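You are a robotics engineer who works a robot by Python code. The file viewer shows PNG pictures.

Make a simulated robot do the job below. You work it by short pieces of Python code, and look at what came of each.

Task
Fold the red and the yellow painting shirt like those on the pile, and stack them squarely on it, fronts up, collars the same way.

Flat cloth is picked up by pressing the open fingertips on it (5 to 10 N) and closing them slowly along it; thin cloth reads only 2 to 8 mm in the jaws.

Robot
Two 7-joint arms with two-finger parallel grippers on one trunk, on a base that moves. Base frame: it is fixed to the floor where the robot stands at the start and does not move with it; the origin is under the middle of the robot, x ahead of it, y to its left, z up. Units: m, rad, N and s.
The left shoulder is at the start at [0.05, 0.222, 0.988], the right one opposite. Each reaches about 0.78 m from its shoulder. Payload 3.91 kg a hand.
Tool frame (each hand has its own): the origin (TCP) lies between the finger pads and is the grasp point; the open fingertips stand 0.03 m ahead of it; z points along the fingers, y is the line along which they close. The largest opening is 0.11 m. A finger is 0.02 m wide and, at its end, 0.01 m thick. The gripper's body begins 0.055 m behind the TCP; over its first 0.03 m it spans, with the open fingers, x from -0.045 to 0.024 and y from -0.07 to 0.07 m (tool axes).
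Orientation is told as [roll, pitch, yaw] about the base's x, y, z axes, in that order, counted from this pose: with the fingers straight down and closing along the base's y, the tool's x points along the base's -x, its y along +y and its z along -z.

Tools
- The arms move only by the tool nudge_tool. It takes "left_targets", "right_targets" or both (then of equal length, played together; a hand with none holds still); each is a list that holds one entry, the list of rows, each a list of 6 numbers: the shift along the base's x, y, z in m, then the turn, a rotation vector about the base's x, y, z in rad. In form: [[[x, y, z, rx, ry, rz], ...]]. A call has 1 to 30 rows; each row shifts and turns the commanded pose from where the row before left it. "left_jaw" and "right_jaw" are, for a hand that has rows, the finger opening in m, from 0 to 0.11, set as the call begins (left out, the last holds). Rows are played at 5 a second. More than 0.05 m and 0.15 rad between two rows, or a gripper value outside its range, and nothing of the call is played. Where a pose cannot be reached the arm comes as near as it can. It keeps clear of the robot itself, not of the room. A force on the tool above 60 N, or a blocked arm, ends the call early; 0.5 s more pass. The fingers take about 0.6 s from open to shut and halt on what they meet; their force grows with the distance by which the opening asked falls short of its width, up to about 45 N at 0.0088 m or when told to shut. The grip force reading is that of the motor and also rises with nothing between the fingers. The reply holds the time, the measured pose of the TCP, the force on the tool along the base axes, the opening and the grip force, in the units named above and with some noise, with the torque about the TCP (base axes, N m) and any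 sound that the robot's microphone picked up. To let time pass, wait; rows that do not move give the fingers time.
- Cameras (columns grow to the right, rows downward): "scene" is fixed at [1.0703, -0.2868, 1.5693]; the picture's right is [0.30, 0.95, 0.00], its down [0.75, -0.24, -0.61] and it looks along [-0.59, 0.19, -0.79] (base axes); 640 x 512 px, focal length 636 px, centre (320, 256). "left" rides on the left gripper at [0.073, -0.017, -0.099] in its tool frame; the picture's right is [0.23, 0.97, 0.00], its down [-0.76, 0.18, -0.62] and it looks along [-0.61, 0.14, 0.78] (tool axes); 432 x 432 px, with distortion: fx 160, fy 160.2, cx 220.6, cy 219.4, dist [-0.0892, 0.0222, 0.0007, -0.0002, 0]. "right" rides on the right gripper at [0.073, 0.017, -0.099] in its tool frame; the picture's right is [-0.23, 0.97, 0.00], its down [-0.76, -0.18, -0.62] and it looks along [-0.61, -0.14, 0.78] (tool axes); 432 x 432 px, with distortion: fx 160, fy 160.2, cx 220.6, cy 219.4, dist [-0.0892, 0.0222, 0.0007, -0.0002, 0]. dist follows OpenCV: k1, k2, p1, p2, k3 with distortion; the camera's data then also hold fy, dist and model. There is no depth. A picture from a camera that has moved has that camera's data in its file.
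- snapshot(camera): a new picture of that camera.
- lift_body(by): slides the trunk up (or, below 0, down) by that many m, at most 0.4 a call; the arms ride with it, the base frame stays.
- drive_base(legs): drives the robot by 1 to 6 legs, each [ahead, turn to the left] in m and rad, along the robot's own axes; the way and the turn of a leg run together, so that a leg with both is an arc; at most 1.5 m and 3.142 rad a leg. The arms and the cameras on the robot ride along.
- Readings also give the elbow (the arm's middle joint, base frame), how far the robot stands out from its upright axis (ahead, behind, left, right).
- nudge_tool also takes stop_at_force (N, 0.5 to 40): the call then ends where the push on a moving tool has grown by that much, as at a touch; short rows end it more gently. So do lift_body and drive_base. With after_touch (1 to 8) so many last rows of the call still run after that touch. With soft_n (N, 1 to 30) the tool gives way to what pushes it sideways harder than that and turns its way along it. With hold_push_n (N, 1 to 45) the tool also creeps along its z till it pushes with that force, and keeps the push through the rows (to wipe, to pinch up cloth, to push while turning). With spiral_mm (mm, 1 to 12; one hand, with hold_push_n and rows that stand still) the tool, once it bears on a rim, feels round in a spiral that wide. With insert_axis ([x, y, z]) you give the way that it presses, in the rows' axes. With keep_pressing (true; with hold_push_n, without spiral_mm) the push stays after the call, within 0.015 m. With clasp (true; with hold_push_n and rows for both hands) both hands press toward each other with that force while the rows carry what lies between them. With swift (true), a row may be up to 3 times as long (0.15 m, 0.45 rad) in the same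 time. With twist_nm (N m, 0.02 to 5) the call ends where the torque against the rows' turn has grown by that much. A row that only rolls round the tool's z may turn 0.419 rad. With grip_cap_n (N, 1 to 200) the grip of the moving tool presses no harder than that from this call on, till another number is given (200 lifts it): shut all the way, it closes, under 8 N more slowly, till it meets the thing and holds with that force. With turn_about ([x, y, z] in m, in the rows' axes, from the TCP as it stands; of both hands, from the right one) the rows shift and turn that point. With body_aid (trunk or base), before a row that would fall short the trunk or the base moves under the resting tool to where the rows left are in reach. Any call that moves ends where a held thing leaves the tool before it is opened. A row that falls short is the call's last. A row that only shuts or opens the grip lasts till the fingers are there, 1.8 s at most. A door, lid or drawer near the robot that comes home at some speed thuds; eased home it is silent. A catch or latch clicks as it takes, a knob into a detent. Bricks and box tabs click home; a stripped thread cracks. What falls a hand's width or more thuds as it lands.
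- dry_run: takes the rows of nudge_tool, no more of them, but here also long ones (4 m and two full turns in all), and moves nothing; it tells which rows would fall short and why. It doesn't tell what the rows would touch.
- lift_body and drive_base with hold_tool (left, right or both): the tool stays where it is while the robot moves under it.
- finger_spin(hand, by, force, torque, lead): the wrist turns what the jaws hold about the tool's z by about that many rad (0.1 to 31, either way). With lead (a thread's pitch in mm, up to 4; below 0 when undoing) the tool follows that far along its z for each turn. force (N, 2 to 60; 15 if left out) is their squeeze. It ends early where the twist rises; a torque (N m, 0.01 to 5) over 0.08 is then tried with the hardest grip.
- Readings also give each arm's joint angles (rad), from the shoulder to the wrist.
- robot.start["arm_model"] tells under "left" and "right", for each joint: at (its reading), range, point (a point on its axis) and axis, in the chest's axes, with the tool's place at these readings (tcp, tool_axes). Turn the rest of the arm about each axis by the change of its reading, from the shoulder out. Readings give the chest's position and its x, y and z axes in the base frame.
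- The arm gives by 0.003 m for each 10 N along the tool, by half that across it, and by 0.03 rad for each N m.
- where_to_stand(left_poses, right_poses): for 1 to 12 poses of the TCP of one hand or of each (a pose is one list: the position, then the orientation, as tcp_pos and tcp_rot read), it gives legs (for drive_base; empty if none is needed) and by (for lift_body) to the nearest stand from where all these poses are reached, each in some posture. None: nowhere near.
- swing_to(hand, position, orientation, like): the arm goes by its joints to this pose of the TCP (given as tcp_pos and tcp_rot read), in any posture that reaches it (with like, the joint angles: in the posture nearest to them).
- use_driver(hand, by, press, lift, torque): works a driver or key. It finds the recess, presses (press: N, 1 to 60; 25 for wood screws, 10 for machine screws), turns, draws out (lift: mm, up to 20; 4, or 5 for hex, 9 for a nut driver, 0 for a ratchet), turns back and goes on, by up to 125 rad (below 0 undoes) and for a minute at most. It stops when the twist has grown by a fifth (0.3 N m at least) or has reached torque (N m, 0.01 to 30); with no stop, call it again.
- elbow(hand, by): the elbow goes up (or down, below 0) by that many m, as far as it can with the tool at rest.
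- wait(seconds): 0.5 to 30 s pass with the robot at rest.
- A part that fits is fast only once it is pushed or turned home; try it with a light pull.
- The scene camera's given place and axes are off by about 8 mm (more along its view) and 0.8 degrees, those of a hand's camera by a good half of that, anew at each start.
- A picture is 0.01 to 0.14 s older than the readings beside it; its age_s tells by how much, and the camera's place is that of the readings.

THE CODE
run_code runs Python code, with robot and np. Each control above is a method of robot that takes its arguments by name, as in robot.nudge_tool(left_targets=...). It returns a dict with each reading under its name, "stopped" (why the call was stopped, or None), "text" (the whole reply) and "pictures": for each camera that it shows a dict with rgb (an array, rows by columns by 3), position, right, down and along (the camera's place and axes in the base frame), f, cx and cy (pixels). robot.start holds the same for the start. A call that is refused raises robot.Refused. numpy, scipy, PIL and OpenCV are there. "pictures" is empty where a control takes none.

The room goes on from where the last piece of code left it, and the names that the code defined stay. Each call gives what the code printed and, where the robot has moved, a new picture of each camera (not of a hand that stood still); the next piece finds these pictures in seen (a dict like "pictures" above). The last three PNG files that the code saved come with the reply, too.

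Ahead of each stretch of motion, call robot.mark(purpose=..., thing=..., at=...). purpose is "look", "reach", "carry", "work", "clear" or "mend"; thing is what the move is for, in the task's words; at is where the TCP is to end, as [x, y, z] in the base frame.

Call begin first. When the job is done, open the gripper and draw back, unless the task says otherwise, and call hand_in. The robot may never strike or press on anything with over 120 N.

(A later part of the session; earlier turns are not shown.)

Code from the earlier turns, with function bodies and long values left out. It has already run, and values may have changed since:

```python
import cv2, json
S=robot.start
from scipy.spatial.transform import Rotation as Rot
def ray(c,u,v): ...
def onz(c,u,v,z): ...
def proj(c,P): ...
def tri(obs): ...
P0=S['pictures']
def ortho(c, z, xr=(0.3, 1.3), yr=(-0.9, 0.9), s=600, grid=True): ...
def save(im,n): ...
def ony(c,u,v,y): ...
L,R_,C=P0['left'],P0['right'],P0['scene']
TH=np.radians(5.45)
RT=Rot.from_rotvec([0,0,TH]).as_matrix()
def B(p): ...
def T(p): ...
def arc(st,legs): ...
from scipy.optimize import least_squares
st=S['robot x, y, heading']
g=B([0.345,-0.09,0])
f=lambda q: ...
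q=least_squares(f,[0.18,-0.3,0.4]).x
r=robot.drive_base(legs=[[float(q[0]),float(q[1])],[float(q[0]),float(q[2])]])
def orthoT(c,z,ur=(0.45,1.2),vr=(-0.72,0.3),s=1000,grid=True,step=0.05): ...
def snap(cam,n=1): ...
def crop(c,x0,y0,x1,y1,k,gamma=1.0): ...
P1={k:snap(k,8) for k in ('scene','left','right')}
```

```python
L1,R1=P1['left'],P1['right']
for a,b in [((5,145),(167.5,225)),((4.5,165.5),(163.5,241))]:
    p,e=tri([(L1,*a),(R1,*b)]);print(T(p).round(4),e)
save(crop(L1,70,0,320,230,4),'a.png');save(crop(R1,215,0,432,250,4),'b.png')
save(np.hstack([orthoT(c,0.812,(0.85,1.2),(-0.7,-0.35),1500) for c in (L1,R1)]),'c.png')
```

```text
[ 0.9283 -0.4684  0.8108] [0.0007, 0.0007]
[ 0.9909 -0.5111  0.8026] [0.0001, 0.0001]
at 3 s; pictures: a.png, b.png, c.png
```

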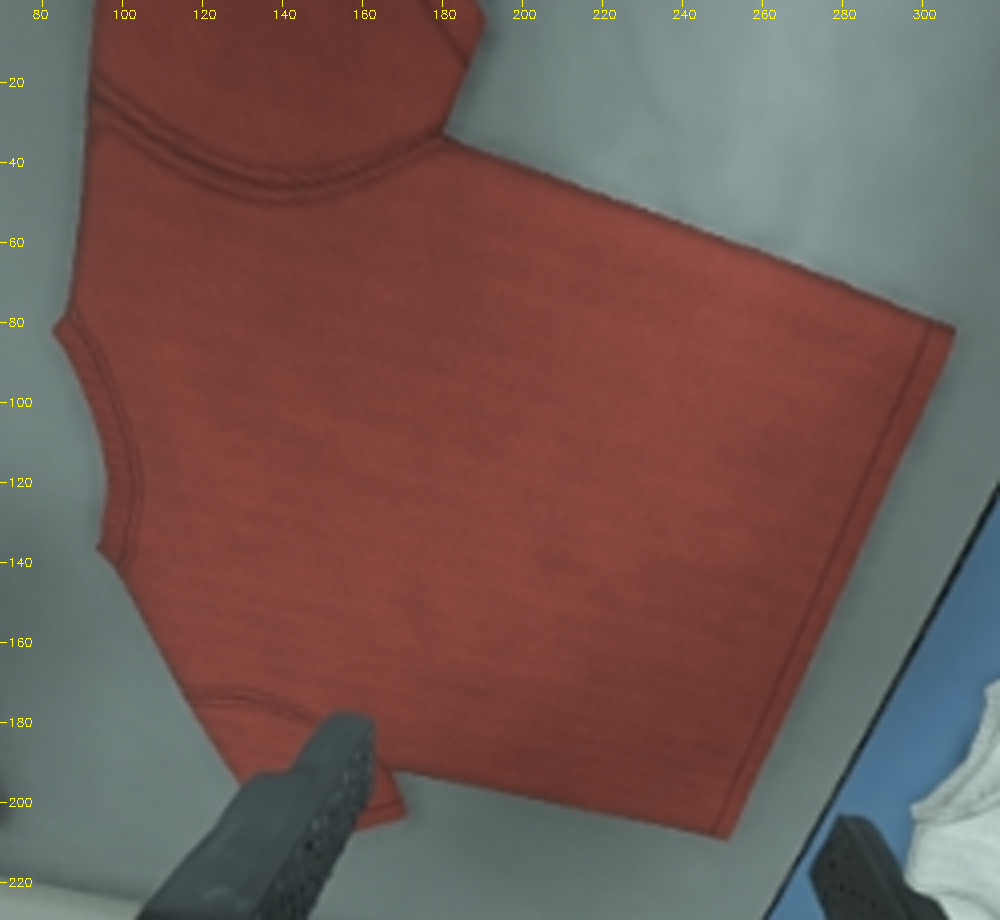

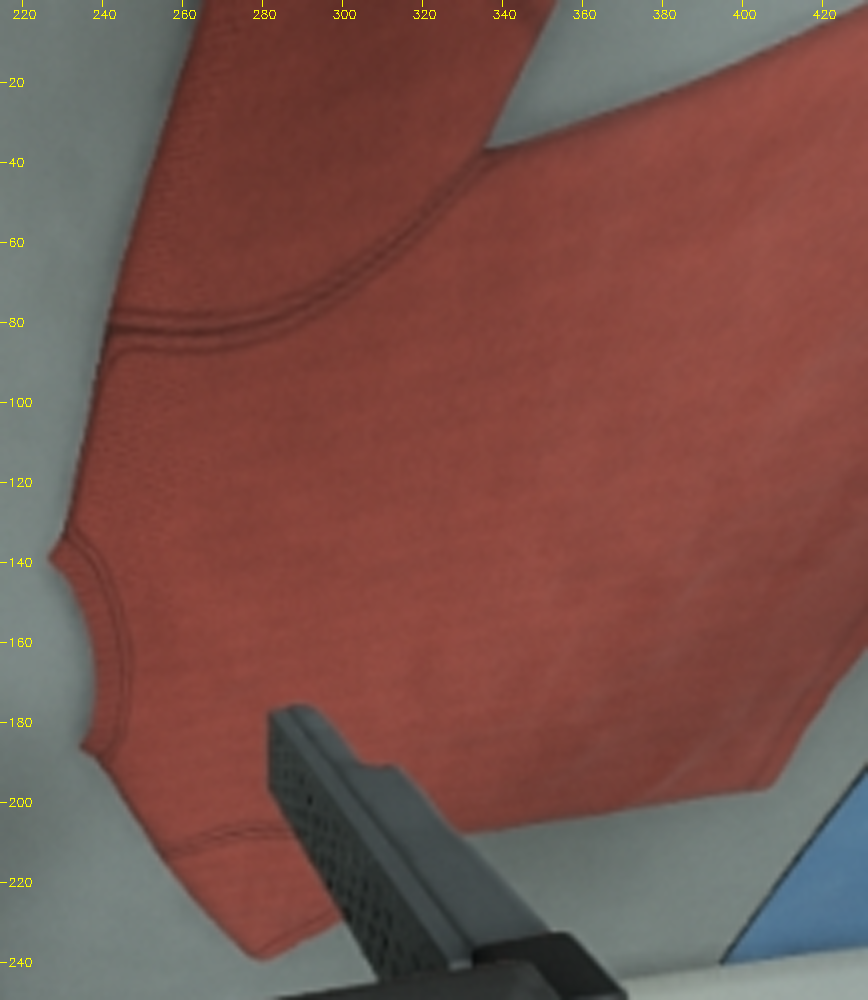

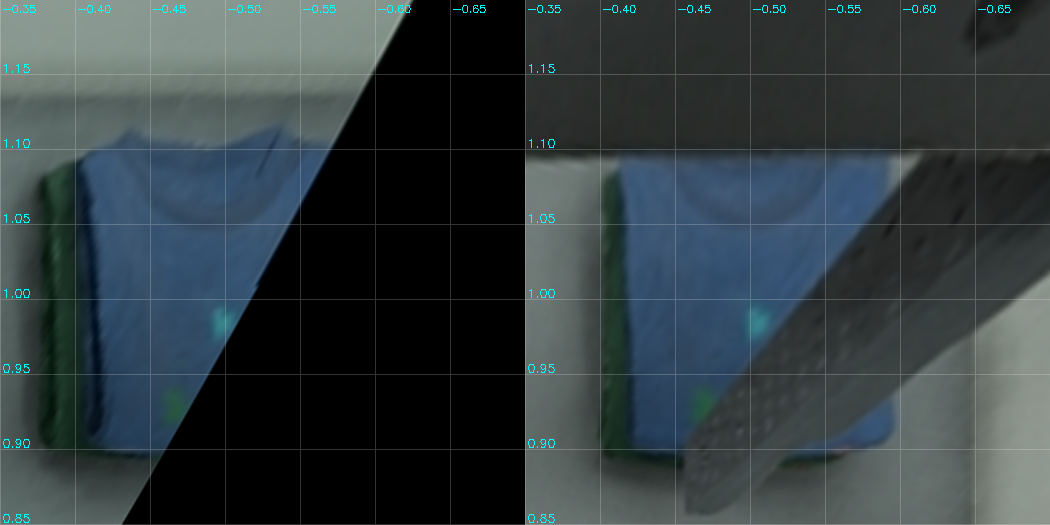

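```python
from scipy.spatial.transform import Slerp
from scipy.interpolate import PchipInterpolator, CubicSpline
R0=np.diag([-1.,1,-1]); d2r=np.radians
last=r
def ori(th=0,psi=0,phi=0):
    "table frame: psi turns the closing axis from v; th leans the fingers forward about it; phi leans them in the closing plane"
    return (Rot.from_euler('z',d2r(psi))*Rot.from_euler('y',-d2r(th))*Rot.from_euler('x',d2r(phi))).as_matrix()@R0
def pose(h,rep=None):
    "tip centre and tool axes, table frame"
    rep=rep or last
    Rm=RT.T@Rot.from_euler('xyz',rep[h+'_tcp_rot']).as_matrix()@R0
    return T(rep[h+'_tcp_pos'])+0.03*Rm[:,2],Rm
CMD={h:pose(h) for h in ('left','right')}
def sync(*hs):
    for h in hs or ('left','right'): CMD[h]=pose(h)
def curve(h,wps,N=400):
    P=np.array([CMD[h][0]]+[w[0] for w in wps],float)
    Rs=[CMD[h][1]]
    for w in wps: Rs.append(Rs[-1] if w[1] is None else w[1])
    return P,Rot.from_matrix(np.array(Rs))
def plan(W,v=0.2,w=0.6,ease=True,n=None):
    "W: hand -> waypoints [(tip,R)], equally many; gives hand -> list of poses, one a row"
    Cv={h:curve(h,wp) for h,wp in W.items()}
    seg=np.max([np.maximum(np.linalg.norm(np.diff(P,axis=0),axis=1)/v,(Rs[1:]*Rs[:-1].inv()).magnitude()/w) for P,Rs in Cv.values()],0)+1e-4
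    t=np.r_[0,np.cumsum(seg)]
    n0=n or max(1,int(np.ceil(t[-1]*5+(1 if ease else 0))))
    while True:
        k=np.ones(n0)
        if ease and n0>=3: k[0]=.5;k[-1]=.4
        if ease and n0>=7: k[1]=.85;k[-2]=.75
        s=np.clip(np.cumsum(k)/k.sum()*t[-1],0,t[-1])
        out={};ok=True
        for h,(P,Rs) in Cv.items():
            p=PchipInterpolator(t,P)(s); rr=Slerp(t,Rs)(s).as_matrix()
            out[h]=list(zip(p,rr)); rw=rows(h,out[h])
            if np.linalg.norm(rw[:,:3],axis=1).max()>0.049 or np.linalg.norm(rw[:,3:],axis=1).max()>0.147: ok=False
        if ok: return out
        n0+=1
def rows(h,poses,start=None):
    p0,Rp=start or CMD[h];o=[]
    for p,Rm in poses:
        o.append(np.r_[RT@((p-0.03*Rm[:,2])-(p0-0.03*Rp[:,2])),RT@Rot.from_matrix(Rm@Rp.T).as_rotvec()]);p0,Rp=p,Rm
    return np.array(o)
def dry(pl):
    n=len(next(iter(pl.values())))
    idx=list(range(n)) if n<=30 else list(np.linspace(0,n-1,30).round().astype(int))
    r=robot.dry_run(**{h+'_targets':[rows(h,[ps[i] for i in idx]).tolist()] for h,ps in pl.items()})
    print(n,'rows:',r['text'])
def show(rep=None):
    rep=rep or last
    for h in ('left','right'):
        p,Rm=pose(h,rep)
        print(h,'tip',p.round(4),'err',((p-CMD[h][0])*1000).round(1),'rot err',round(float(Rot.from_matrix(Rm@CMD[h][1].T).magnitude()),3),'F',T(rep[h+'_wrist_force']).round(1),'gap',rep[h+'_finger_gap'],'grip',rep[h+'_finger_force'],'elb',T(rep[h+'_elbow']).round(3),'q',np.round(rep[h+'_joint angles'],2))
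    print('t',rep['clock'],'chest',T(rep['chest position']).round(3),'stopped:',rep['stopped'],[l for l in rep['text'].split('\n') if not l.startswith(('left_','right_','clock','trunk','robot x','stands','chest'))])
def run(pl,jaw={},quiet=False,**kw):
    global last
    n=len(next(iter(pl.values())))
    for i in range(0,n,30):
        a={h+'_targets':[rows(h,ps[i:i+30]).tolist()] for h,ps in pl.items()}
        a.update({h+'_jaw':float(j) for h,j in jaw.items()})
        last=robot.nudge_tool(**a,**kw)
        for h,ps in pl.items(): CMD[h]=ps[i:i+30][-1]
        if last['stopped']: break
    if not quiet or last['stopped']: show()
    if last['stopped'] or 'hold_push_n' in kw: sync(*pl.keys())
    return last
def still(hs,n): return {h:[CMD[h]]*n for h in hs}
def mark(p,thing,tip,Rm=None):
    Rm=ori() if Rm is None else Rm
    robot.mark(purpose=p,thing=thing,at=[round(float(x),4) for x in B(np.array(tip)-0.03*Rm[:,2])])
def TZ(c,u,v,z=0.782): return T(onz(c,u,v,z)).round(4)
for n,c,u,v in [('armpit',L1,179.5,33),('armpit',R1,335.5,37),('armpit',C,409.5,329.5),('colN',L1,82.5,82),('colN',R1,226.5,138.7),('colN',C,319.5,451),('colF',L1,93.5,136.5),('colF',R1,234.3,186.3),('hemN',L1,308,82),('hemN',C,562.5,273),('hemF',L1,251.5,209.5),('hemF',R1,406.5,196.5),('slF',R1,279,239.5),('slF2',L1,170.5,203.5),('slN',C,334,297),('slN2',C,407,305)]: print(n,TZ(c,u,v))
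for a,b in [((179.5,33),(335.5,37)),((82.5,82),(226.5,138.7)),((93.5,136.5),(234.3,186.3)),((251.5,209.5),(406.5,196.5))]:
    p,e=tri([(L1,*a),(R1,*b)]);print(T(p).round(4),e)
W={'left':[([0.93,0.14,0.90],ori(15)),([0.966,0.158,0.785],None)],'right':[([1.01,-0.17,0.90],ori(34)),([1.056,-0.152,0.788],None)]}
dry(plan(W))
```

```text
armpit [ 0.648  -0.0893  0.782 ]
armpit [ 0.6497 -0.0882  0.782 ]
armpit [ 0.6481 -0.0813  0.782 ]
colN [ 0.7624 -0.2766  0.782 ]
colN [ 0.7617 -0.2788  0.782 ]
colN [ 0.762  -0.2704  0.782 ]
colF [ 0.868  -0.2762  0.782 ]
colF [ 0.87  -0.28   0.782]
hemN [0.6491 0.1707 0.782 ]
hemN [0.6506 0.1827 0.782 ]
hemF [0.9775 0.1718 0.782 ]
hemF [0.9877 0.1763 0.782 ]
slF [ 1.0782 -0.1703  0.782 ]
slF2 [ 1.0184 -0.0759  0.782 ]
slN [ 0.5539 -0.1585  0.782 ]
slN2 [ 0.6093 -0.0648  0.782 ]
[ 0.6491 -0.089   0.7836] [0.0008, 0.0008]
[ 0.7625 -0.2788  0.7788] [0.0002, 0.0002]
[ 0.8708 -0.2798  0.7778] [0.0013, 0.0013]
[0.9797 0.17   0.7857] [0.0039, 0.0039]
12 rows: every row is in reach
at 3 s; pictures: scene
```

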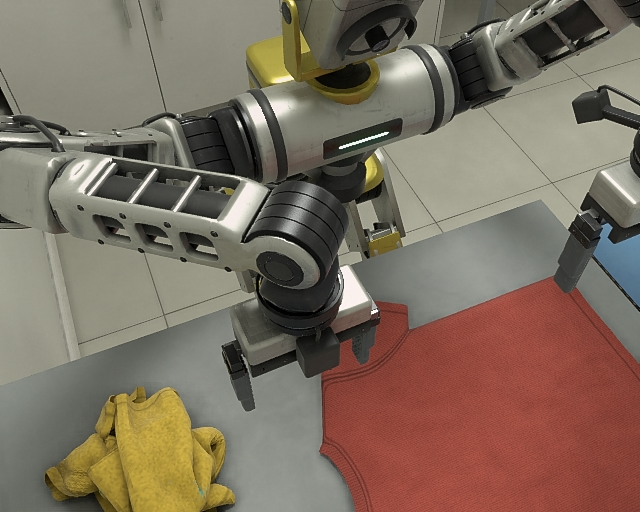

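```python
mark('reach','red painting shirt',[1.056,-0.152,0.786],ori(34))
W={'left':[([0.935,0.13,0.90],ori(13)),([0.968,0.146,0.803],ori(15))],'right':[([1.005,-0.18,0.89],ori(30)),([1.050,-0.152,0.806],ori(34))]}
run(plan(W),jaw={'left':0.04,'right':0.04})
```

```text
left tip [0.9678 0.146  0.8027] err [-0.2 -0.  -0.3] rot err 0.003 F [-0.2  0.3  0.7] gap 0.04 grip 0.0 elb [0.65  0.258 1.069] q [ 1.91  0.45 -2.15  1.09  1.91 -1.12  0.52]
right tip [ 1.0501 -0.1519  0.8063] err [0.1 0.1 0.3] rot err 0.002 F [-0.6  0.6 -1.1] gap 0.04 grip 0.1 elb [ 0.694 -0.31   1.05 ] q [ 1.82  0.09 -2.17  0.87 -1.46  0.88 -2.26]
t 5.9 chest [ 0.346 -0.087  0.989] stopped: None ["left joints allow a turn about the tool's z of: [3.491, -2.618]", "right joints allow a turn about the tool's z of: [5.236, -0.698]"]
at 6 s; pictures: scene, right, left
```

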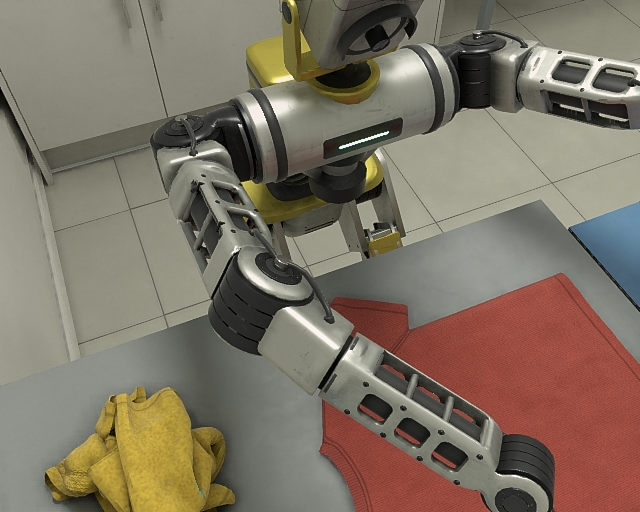

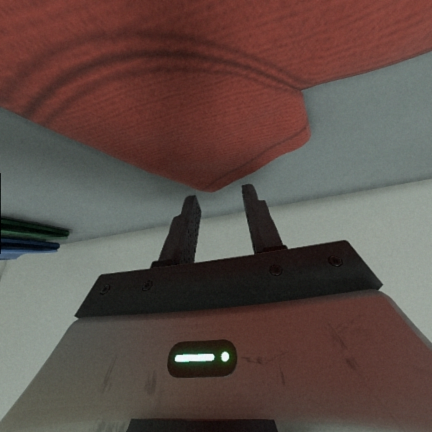

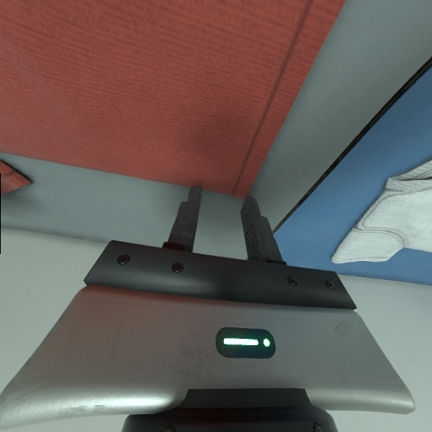

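```python
L2,R2=snap('left',3),snap('right',3)
save(np.hstack([crop(L2,150,150,290,260,5),crop(R2,170,130,320,240,5)]),'a.png')
save(np.hstack([orthoT(L2,0.782,(0.88,1.1),(0.04,0.26),2500,step=0.02),orthoT(R2,0.782,(0.90,1.12),(-0.26,-0.04),2500,step=0.02)]),'b.png')
print(tri([(L1,251.5,209.5),(L2,247,197.5)]),tri([(R1,279,239.5),(R2,209,191.5)]))
for h,c in (('left',L2),('right',R2)):
    p,Rm=pose(h)
    print(h,[proj(c,B(p+Rm@[x,y,0])).round(1) for y in (-.02,.02) for x in (-.01,.01)])
```

```text
(array([0.9531, 0.2636, 0.7893]), [0.0029, 0.0029]) (array([ 1.0928, -0.0652,  0.7808]), [0.0017, 0.0017])
left [array([197.7, 201.3]), array([200.9, 182.3]), array([238.2, 209.2]), array([244.6, 191.5])]
right [array([201.8, 208.6]), array([195.2, 190.7]), array([242.6, 200.5]), array([239.2, 181.3])]
at 6 s; pictures: a.png, b.png
```

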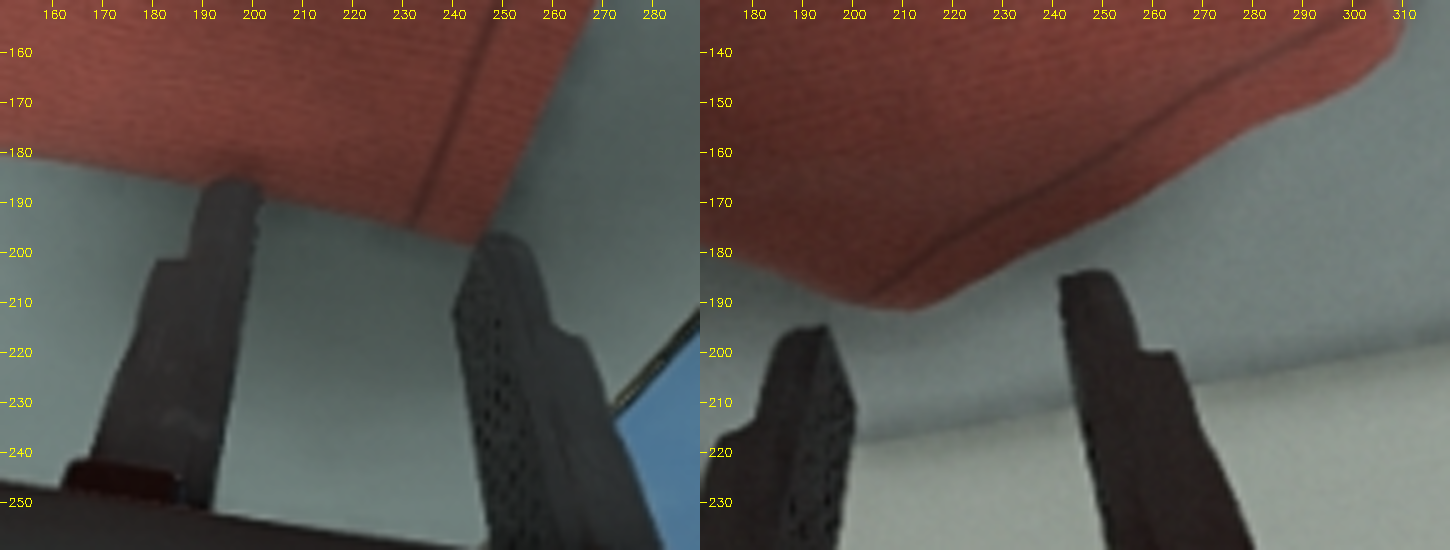

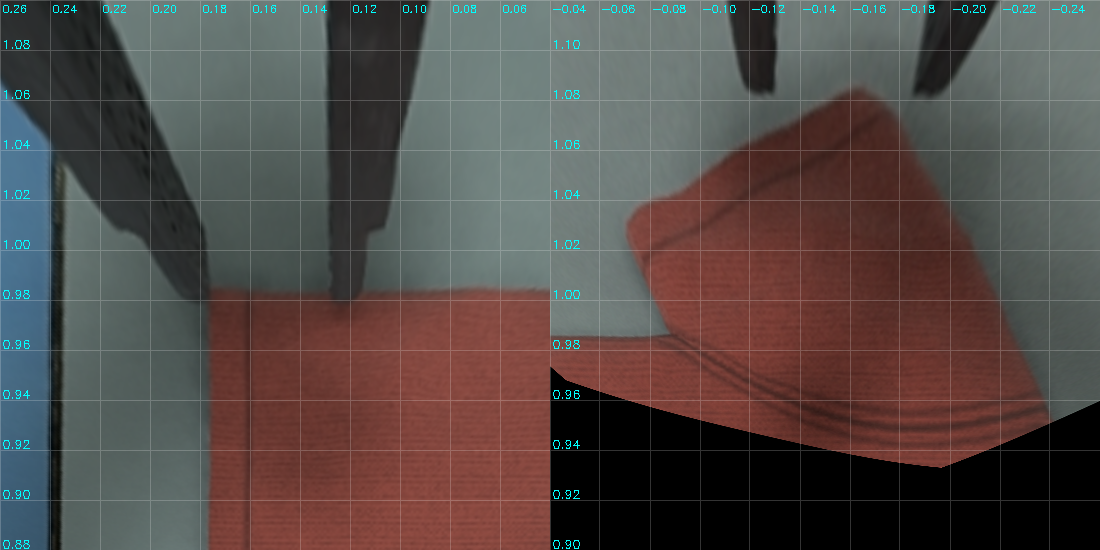

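```python
W={'left':[([0.973,0.148,0.789],None),([0.975,0.148,0.773],None)],'right':[([1.056,-0.152,0.792],None),([1.060,-0.152,0.776],None)]}
run(plan(W,v=0.025,ease=False),stop_at_force=6)
```

```text
left tip [0.9743 0.1483 0.7853] err [-0.7  0.3 12.3] rot err 0.003 F [-0.2  1.7  2.8] gap 0.04 grip 0.0 elb [0.656 0.255 1.056] q [ 1.86  0.44 -2.14  1.05  1.9  -1.1   0.5 ]
right tip [ 1.0577 -0.1521  0.7877] err [-2.3 -0.1 11.7] rot err 0.002 F [-0.1  0.7 -0.4] gap 0.04 grip 0.1 elb [ 0.697 -0.304  1.034] q [ 1.76  0.06 -2.17  0.8  -1.46  0.86 -2.3 ]
t 7.7 chest [ 0.346 -0.087  0.989] stopped: stopped in row 6 (left hand): the force on the tool changed by as much as was asked; the commanded pose now lies on the row's line, as far along as the tool got ["left joints allow a turn about the tool's z of: [3.491, -2.618]", "right joints allow a turn about the tool's z of: [5.236, -0.698]", "stopped in row 6 (left hand): the force on the tool changed by as much as was asked; the commanded pose now lies on the row's line, as far along as the tool got"]
at 8 s; pictures: scene, right, left
```

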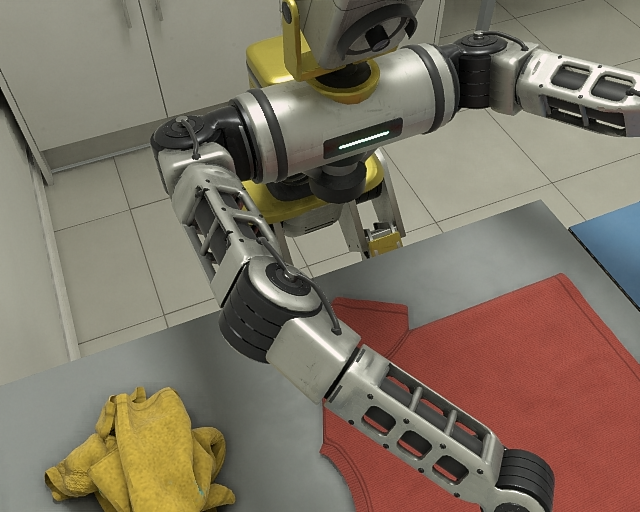

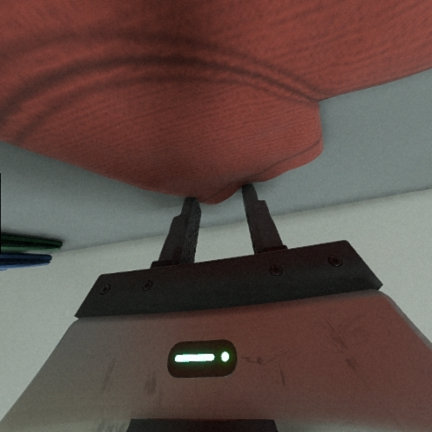

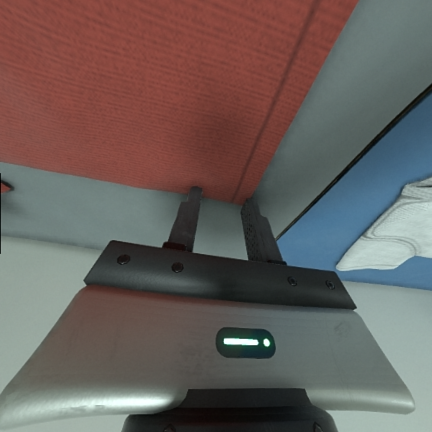

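```python
HS=('left','right')
run(still(HS,3),hold_push_n=7)
p,Rm=CMD['left']
pl=still(HS,6); pl['left']=[(p+np.array([0,-d,0]),Rm) for d in (0.003,0.006,0.009,0.011,0.011,0.011)]
run(pl,jaw={'left':0,'right':0},hold_push_n=7,grip_cap_n=30)
```

```text
left tip [0.9739 0.1478 0.7847] err [-0.4 -0.5 -0.6] rot err 0.004 F [-0.4  2.1  7.1] gap 0.04 grip 0.6 elb [0.656 0.254 1.055] q [ 1.85  0.44 -2.14  1.05  1.89 -1.1   0.5 ]
right tip [ 1.0595 -0.1518  0.7871] err [ 1.8  0.3 -0.5] rot err 0.005 F [-2.8  0.2  4.7] gap 0.04 grip 0.0 elb [ 0.698 -0.301  1.031] q [ 1.75  0.06 -2.16  0.78 -1.46  0.86 -2.31]
t 8.7 chest [ 0.345 -0.087  0.989] stopped: None ["left joints allow a turn about the tool's z of: [3.491, -2.618]", "right joints allow a turn about the tool's z of: [5.411, -0.698]"]
left tip [0.9745 0.137  0.7846] err [ 0.5  0.2 -0.1] rot err 0.008 F [1.2 0.9 7.3] gap 0.0039 grip 21.6 elb [0.659 0.249 1.054] q [ 1.85  0.42 -2.13  1.04  1.89 -1.11  0.52]
right tip [ 1.0607 -0.1513  0.7871] err [1.2 0.5 0. ] rot err 0.006 F [-0.5  2.2  6.5] gap 0.0034 grip 34.5 elb [ 0.698 -0.301  1.029] q [ 1.74  0.06 -2.16  0.77 -1.45  0.86 -2.32]
t 10.3 chest [ 0.345 -0.087  0.989] stopped: None ["left joints allow a turn about the tool's z of: [3.491, -2.618]", "right joints allow a turn about the tool's z of: [5.411, -0.698]"]
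at 10 s; pictures: scene, right, left
```

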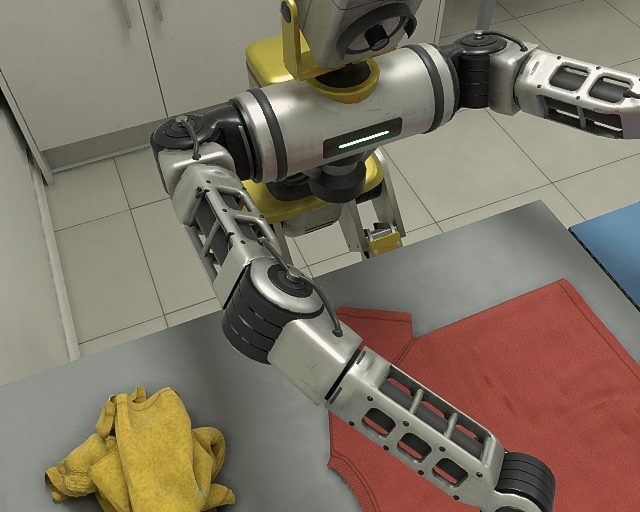

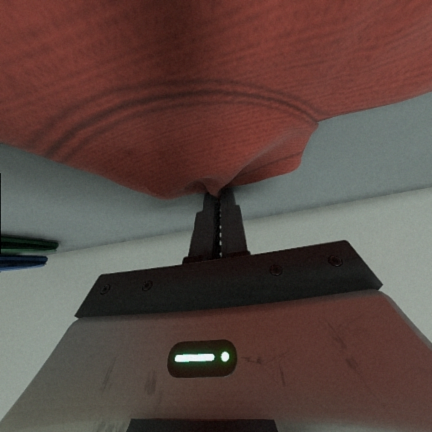

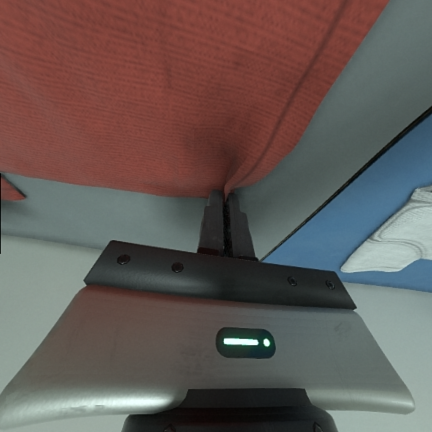

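```python
def sc(n=2):
    c=snap('scene',n); c['position']=np.array(c['position'])+B([0,-0.008,0]); return c
C3=sc()
save(orthoT(C3,0.783,(0.5,1.0),(-0.35,0.27),1600),'a.png')
L3,R3=snap('left',2),snap('right',2)
save(np.hstack([orthoT(L3,0.783,(0.84,1.1),(-0.04,0.26),2000,step=0.02),orthoT(R3,0.783,(0.86,1.12),(-0.30,-0.0),2000,step=0.02)]),'b.png')
```

```text
at 11 s; pictures: a.png, b.png
```

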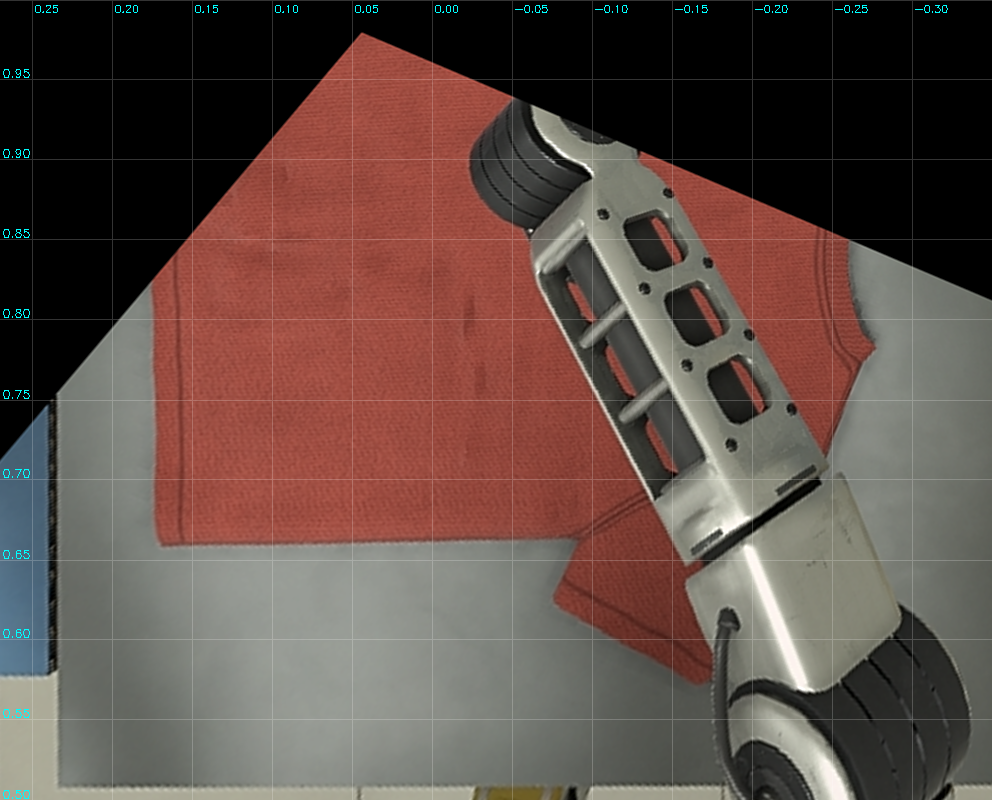

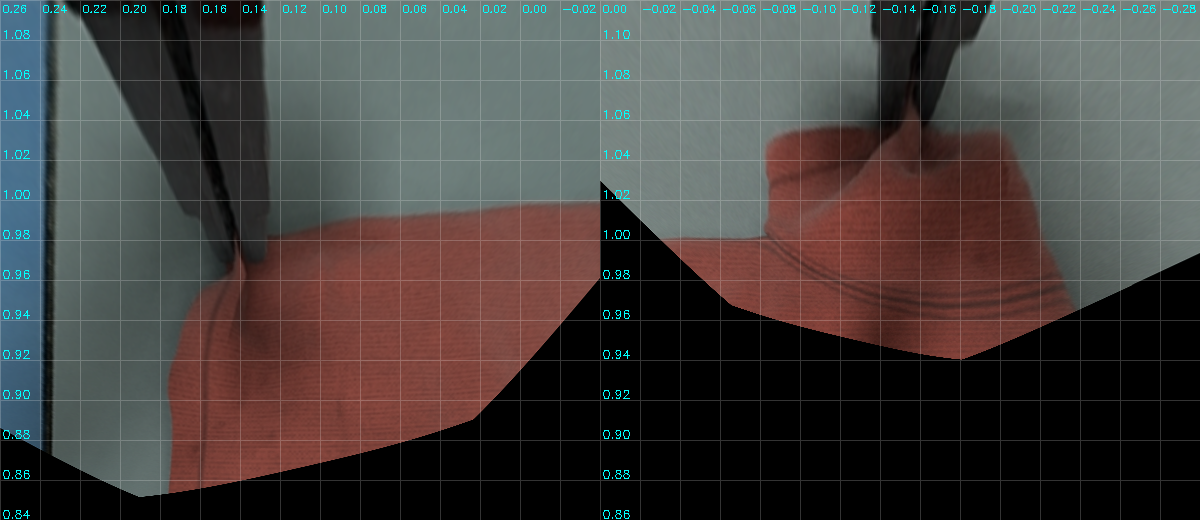

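```python
def arcw(h,uf,rad,angs,ths,k=0.85,sg=1,z0=None,v=None):
    p=CMD[h][0]; z0=p[2] if z0 is None else z0
    return [([uf+sg*rad*np.cos(d2r(a)),p[1] if v is None else v,z0+k*rad*np.sin(d2r(a))],ori(t)) for a,t in zip(angs,ths)]
mark('work','red painting shirt',[0.80,-0.151,0.80],ori(40))
A=[25,50,75,100,125]
W={'left':arcw('left',0.923,0.052,A,[17,21,26,31,36],k=0.95),'right':arcw('right',0.932,0.129,A,[34,35,36,38,40])}
run(plan(W,v=0.12))
```

```text
left tip [0.8936 0.1368 0.8209] err [ 0.4 -0.2 -4.2] rot err 0.006 F [ 1.9 -0.4  0. ] gap 0.0034 grip 28.5 elb [0.582 0.345 1.082] q [ 2.06  0.81 -2.16  1.89  1.22 -0.95  1.2 ]
right tip [ 0.8579 -0.152   0.8716] err [-0.1 -0.7 -5.3] rot err 0.012 F [ 1.7  0.8 -0.2] gap 0.0034 grip 27.5 elb [ 0.622 -0.389  1.174] q [ 2.32  0.35 -2.23  1.97 -1.79  0.99 -1.45]
t 13.8 chest [ 0.346 -0.087  0.989] stopped: None ["left joints allow a turn about the tool's z of: [4.363, -1.92]", "right joints allow a turn about the tool's z of: [5.061, -1.571]"]
at 14 s; pictures: scene, right, left
```

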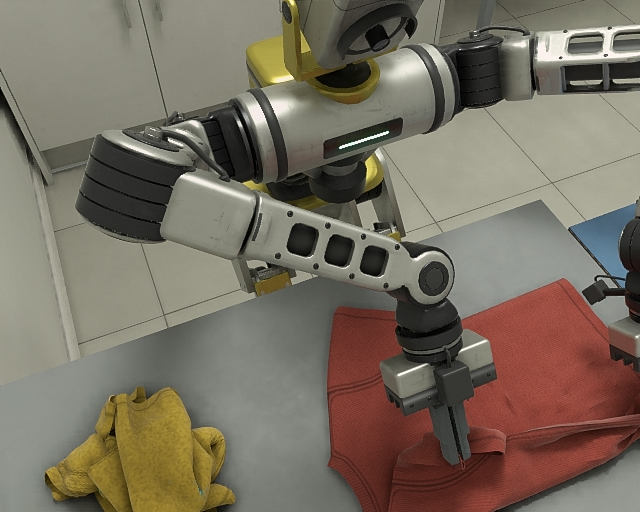

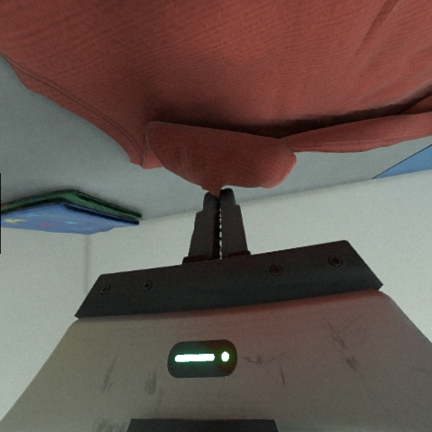

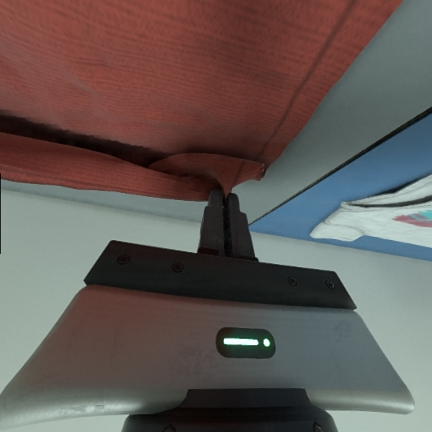

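```python
sync()
C4=sc();L4,R4=snap('left',2),snap('right',2)
save(crop(C4,310,330,640,512,4),'a.png')
save(np.vstack([crop(L4,0,80,330,240,4,0.7),crop(R4,90,80,420,240,4,0.7)]),'b.png')
save(orthoT(C4,0.783,(0.5,1.0),(-0.35,0.27),1600),'c.png')
```

```text
at 14 s; pictures: a.png, b.png, c.png
```

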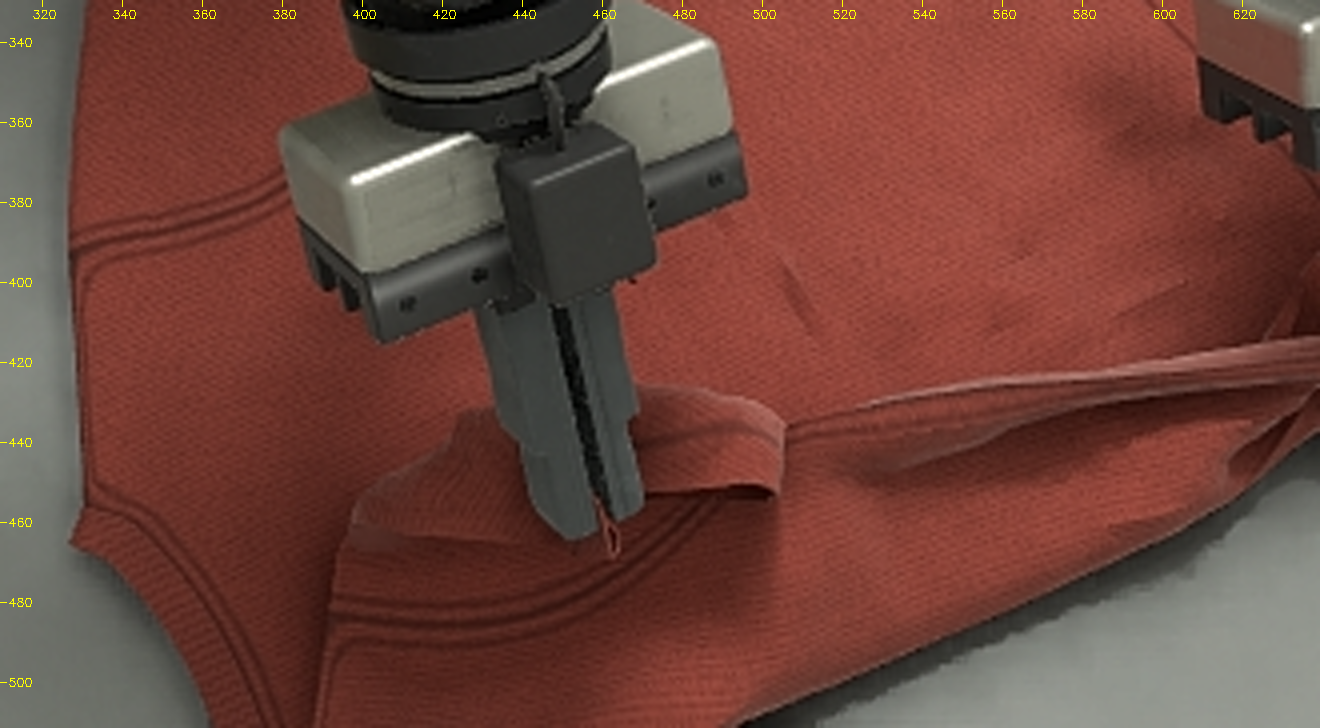

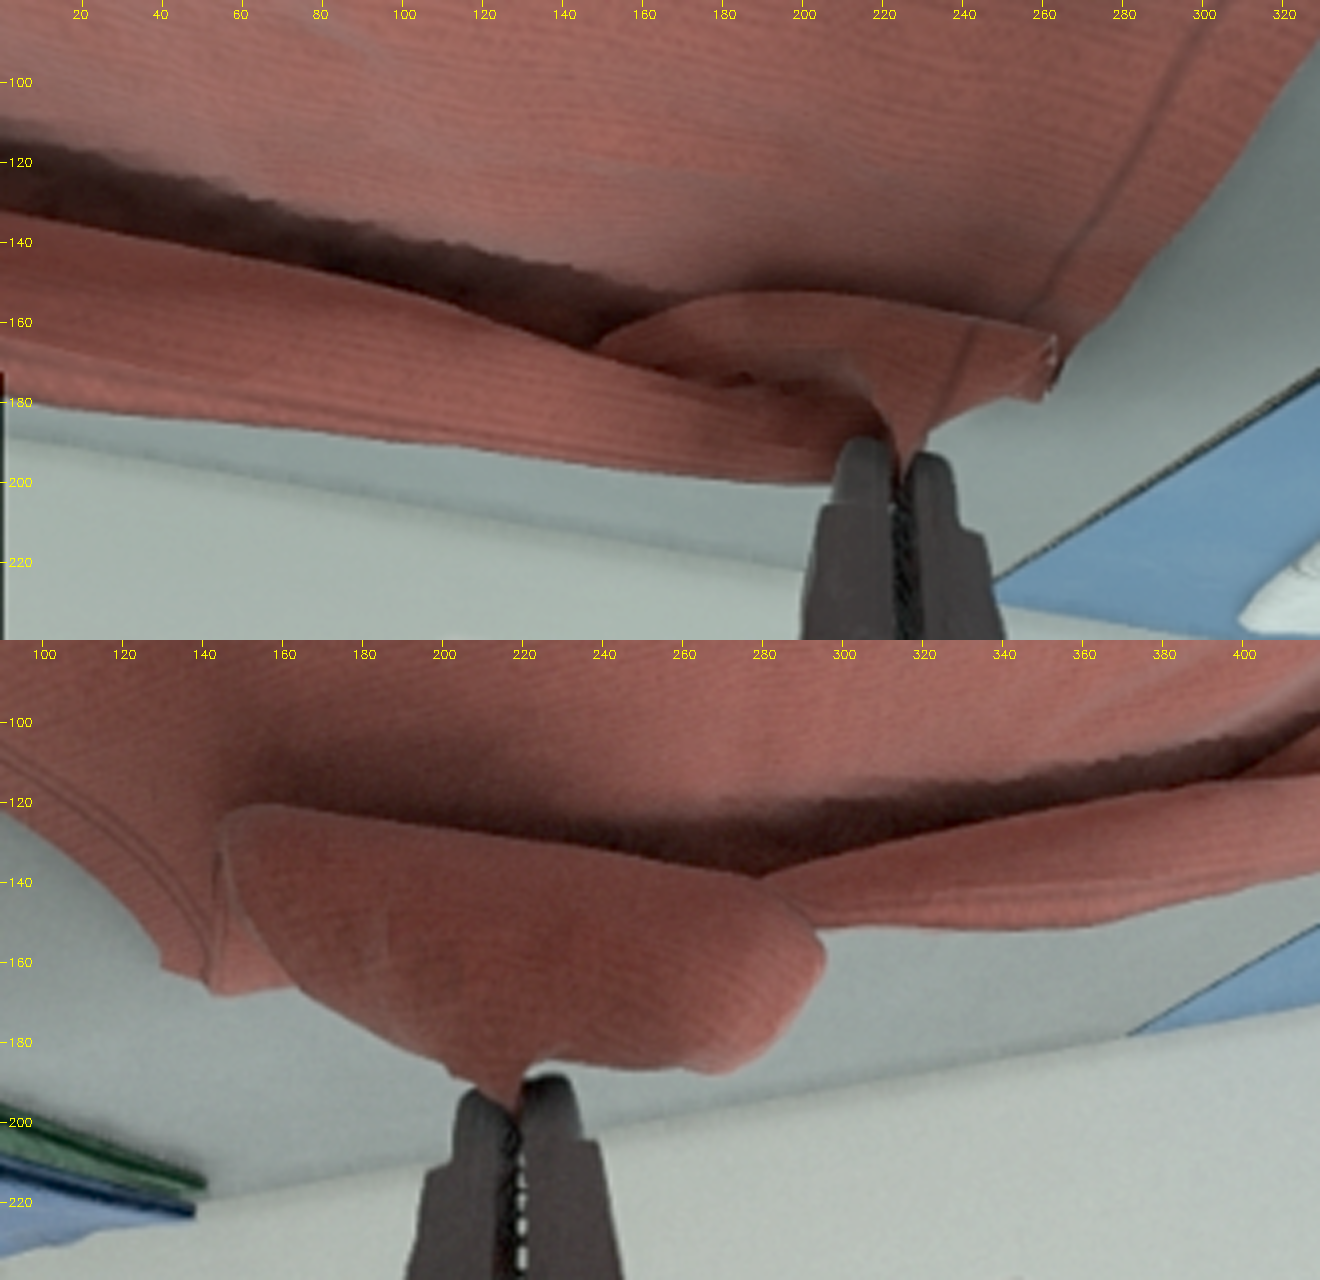

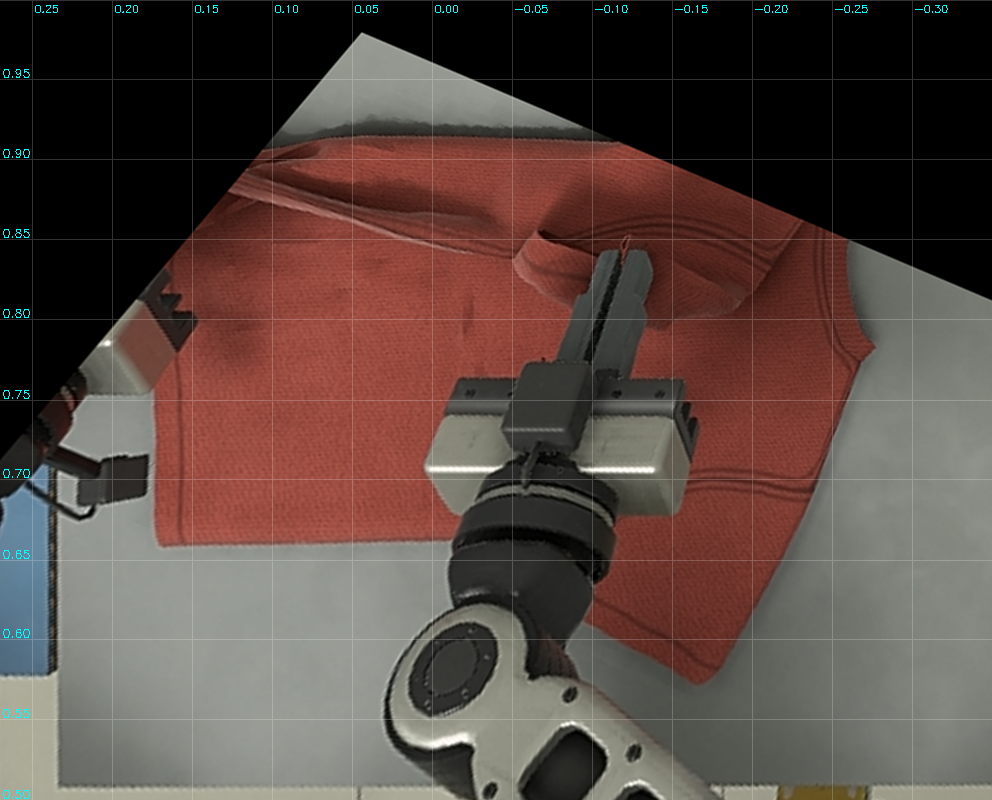

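```python
W={'left':[([0.882,0.139,0.823],ori(48)),([0.873,0.141,0.818],ori(58))],'right':[([0.838,-0.152,0.850],ori(51)),([0.825,-0.152,0.822],ori(59))]}
pl=plan(W,v=0.08,w=0.4); dry(pl)
run(pl)
C5=sc();L5,R5=snap('left',2),snap('right',2)
save(crop(C5,310,330,640,512,4),'a.png')
save(np.vstack([crop(L5,0,80,330,240,4,0.7),crop(R5,90,80,420,240,4,0.7)]),'b.png')
save(orthoT(C5,0.783,(0.5,1.0),(-0.35,0.27),1600),'c.png')
```

```text
6 rows: every row is in reach
left tip [0.8727 0.1406 0.8177] err [-0.3 -0.4 -0.3] rot err 0.006 F [1.5 0.3 1.2] gap 0.0034 grip 28.7 elb [0.558 0.38  1.032] q [ 1.87  0.98 -2.13  2.2   0.41 -1.05  1.67]
right tip [ 0.8255 -0.1517  0.8222] err [0.5 0.3 0.2] rot err 0.008 F [0.7 1.4 0.1] gap 0.0034 grip 27.4 elb [ 0.658 -0.359  1.134] q [ 2.14  0.24 -2.32  2.26 -2.48  1.33 -0.8 ]
t 15.6 chest [ 0.346 -0.087  0.989] stopped: None ["left joints allow a turn about the tool's z of: [4.887, -3.142]", "right joints allow a turn about the tool's z of: [4.538, -2.443]"]
at 16 s; pictures: scene, right, left, a.png, b.png, c.png
```

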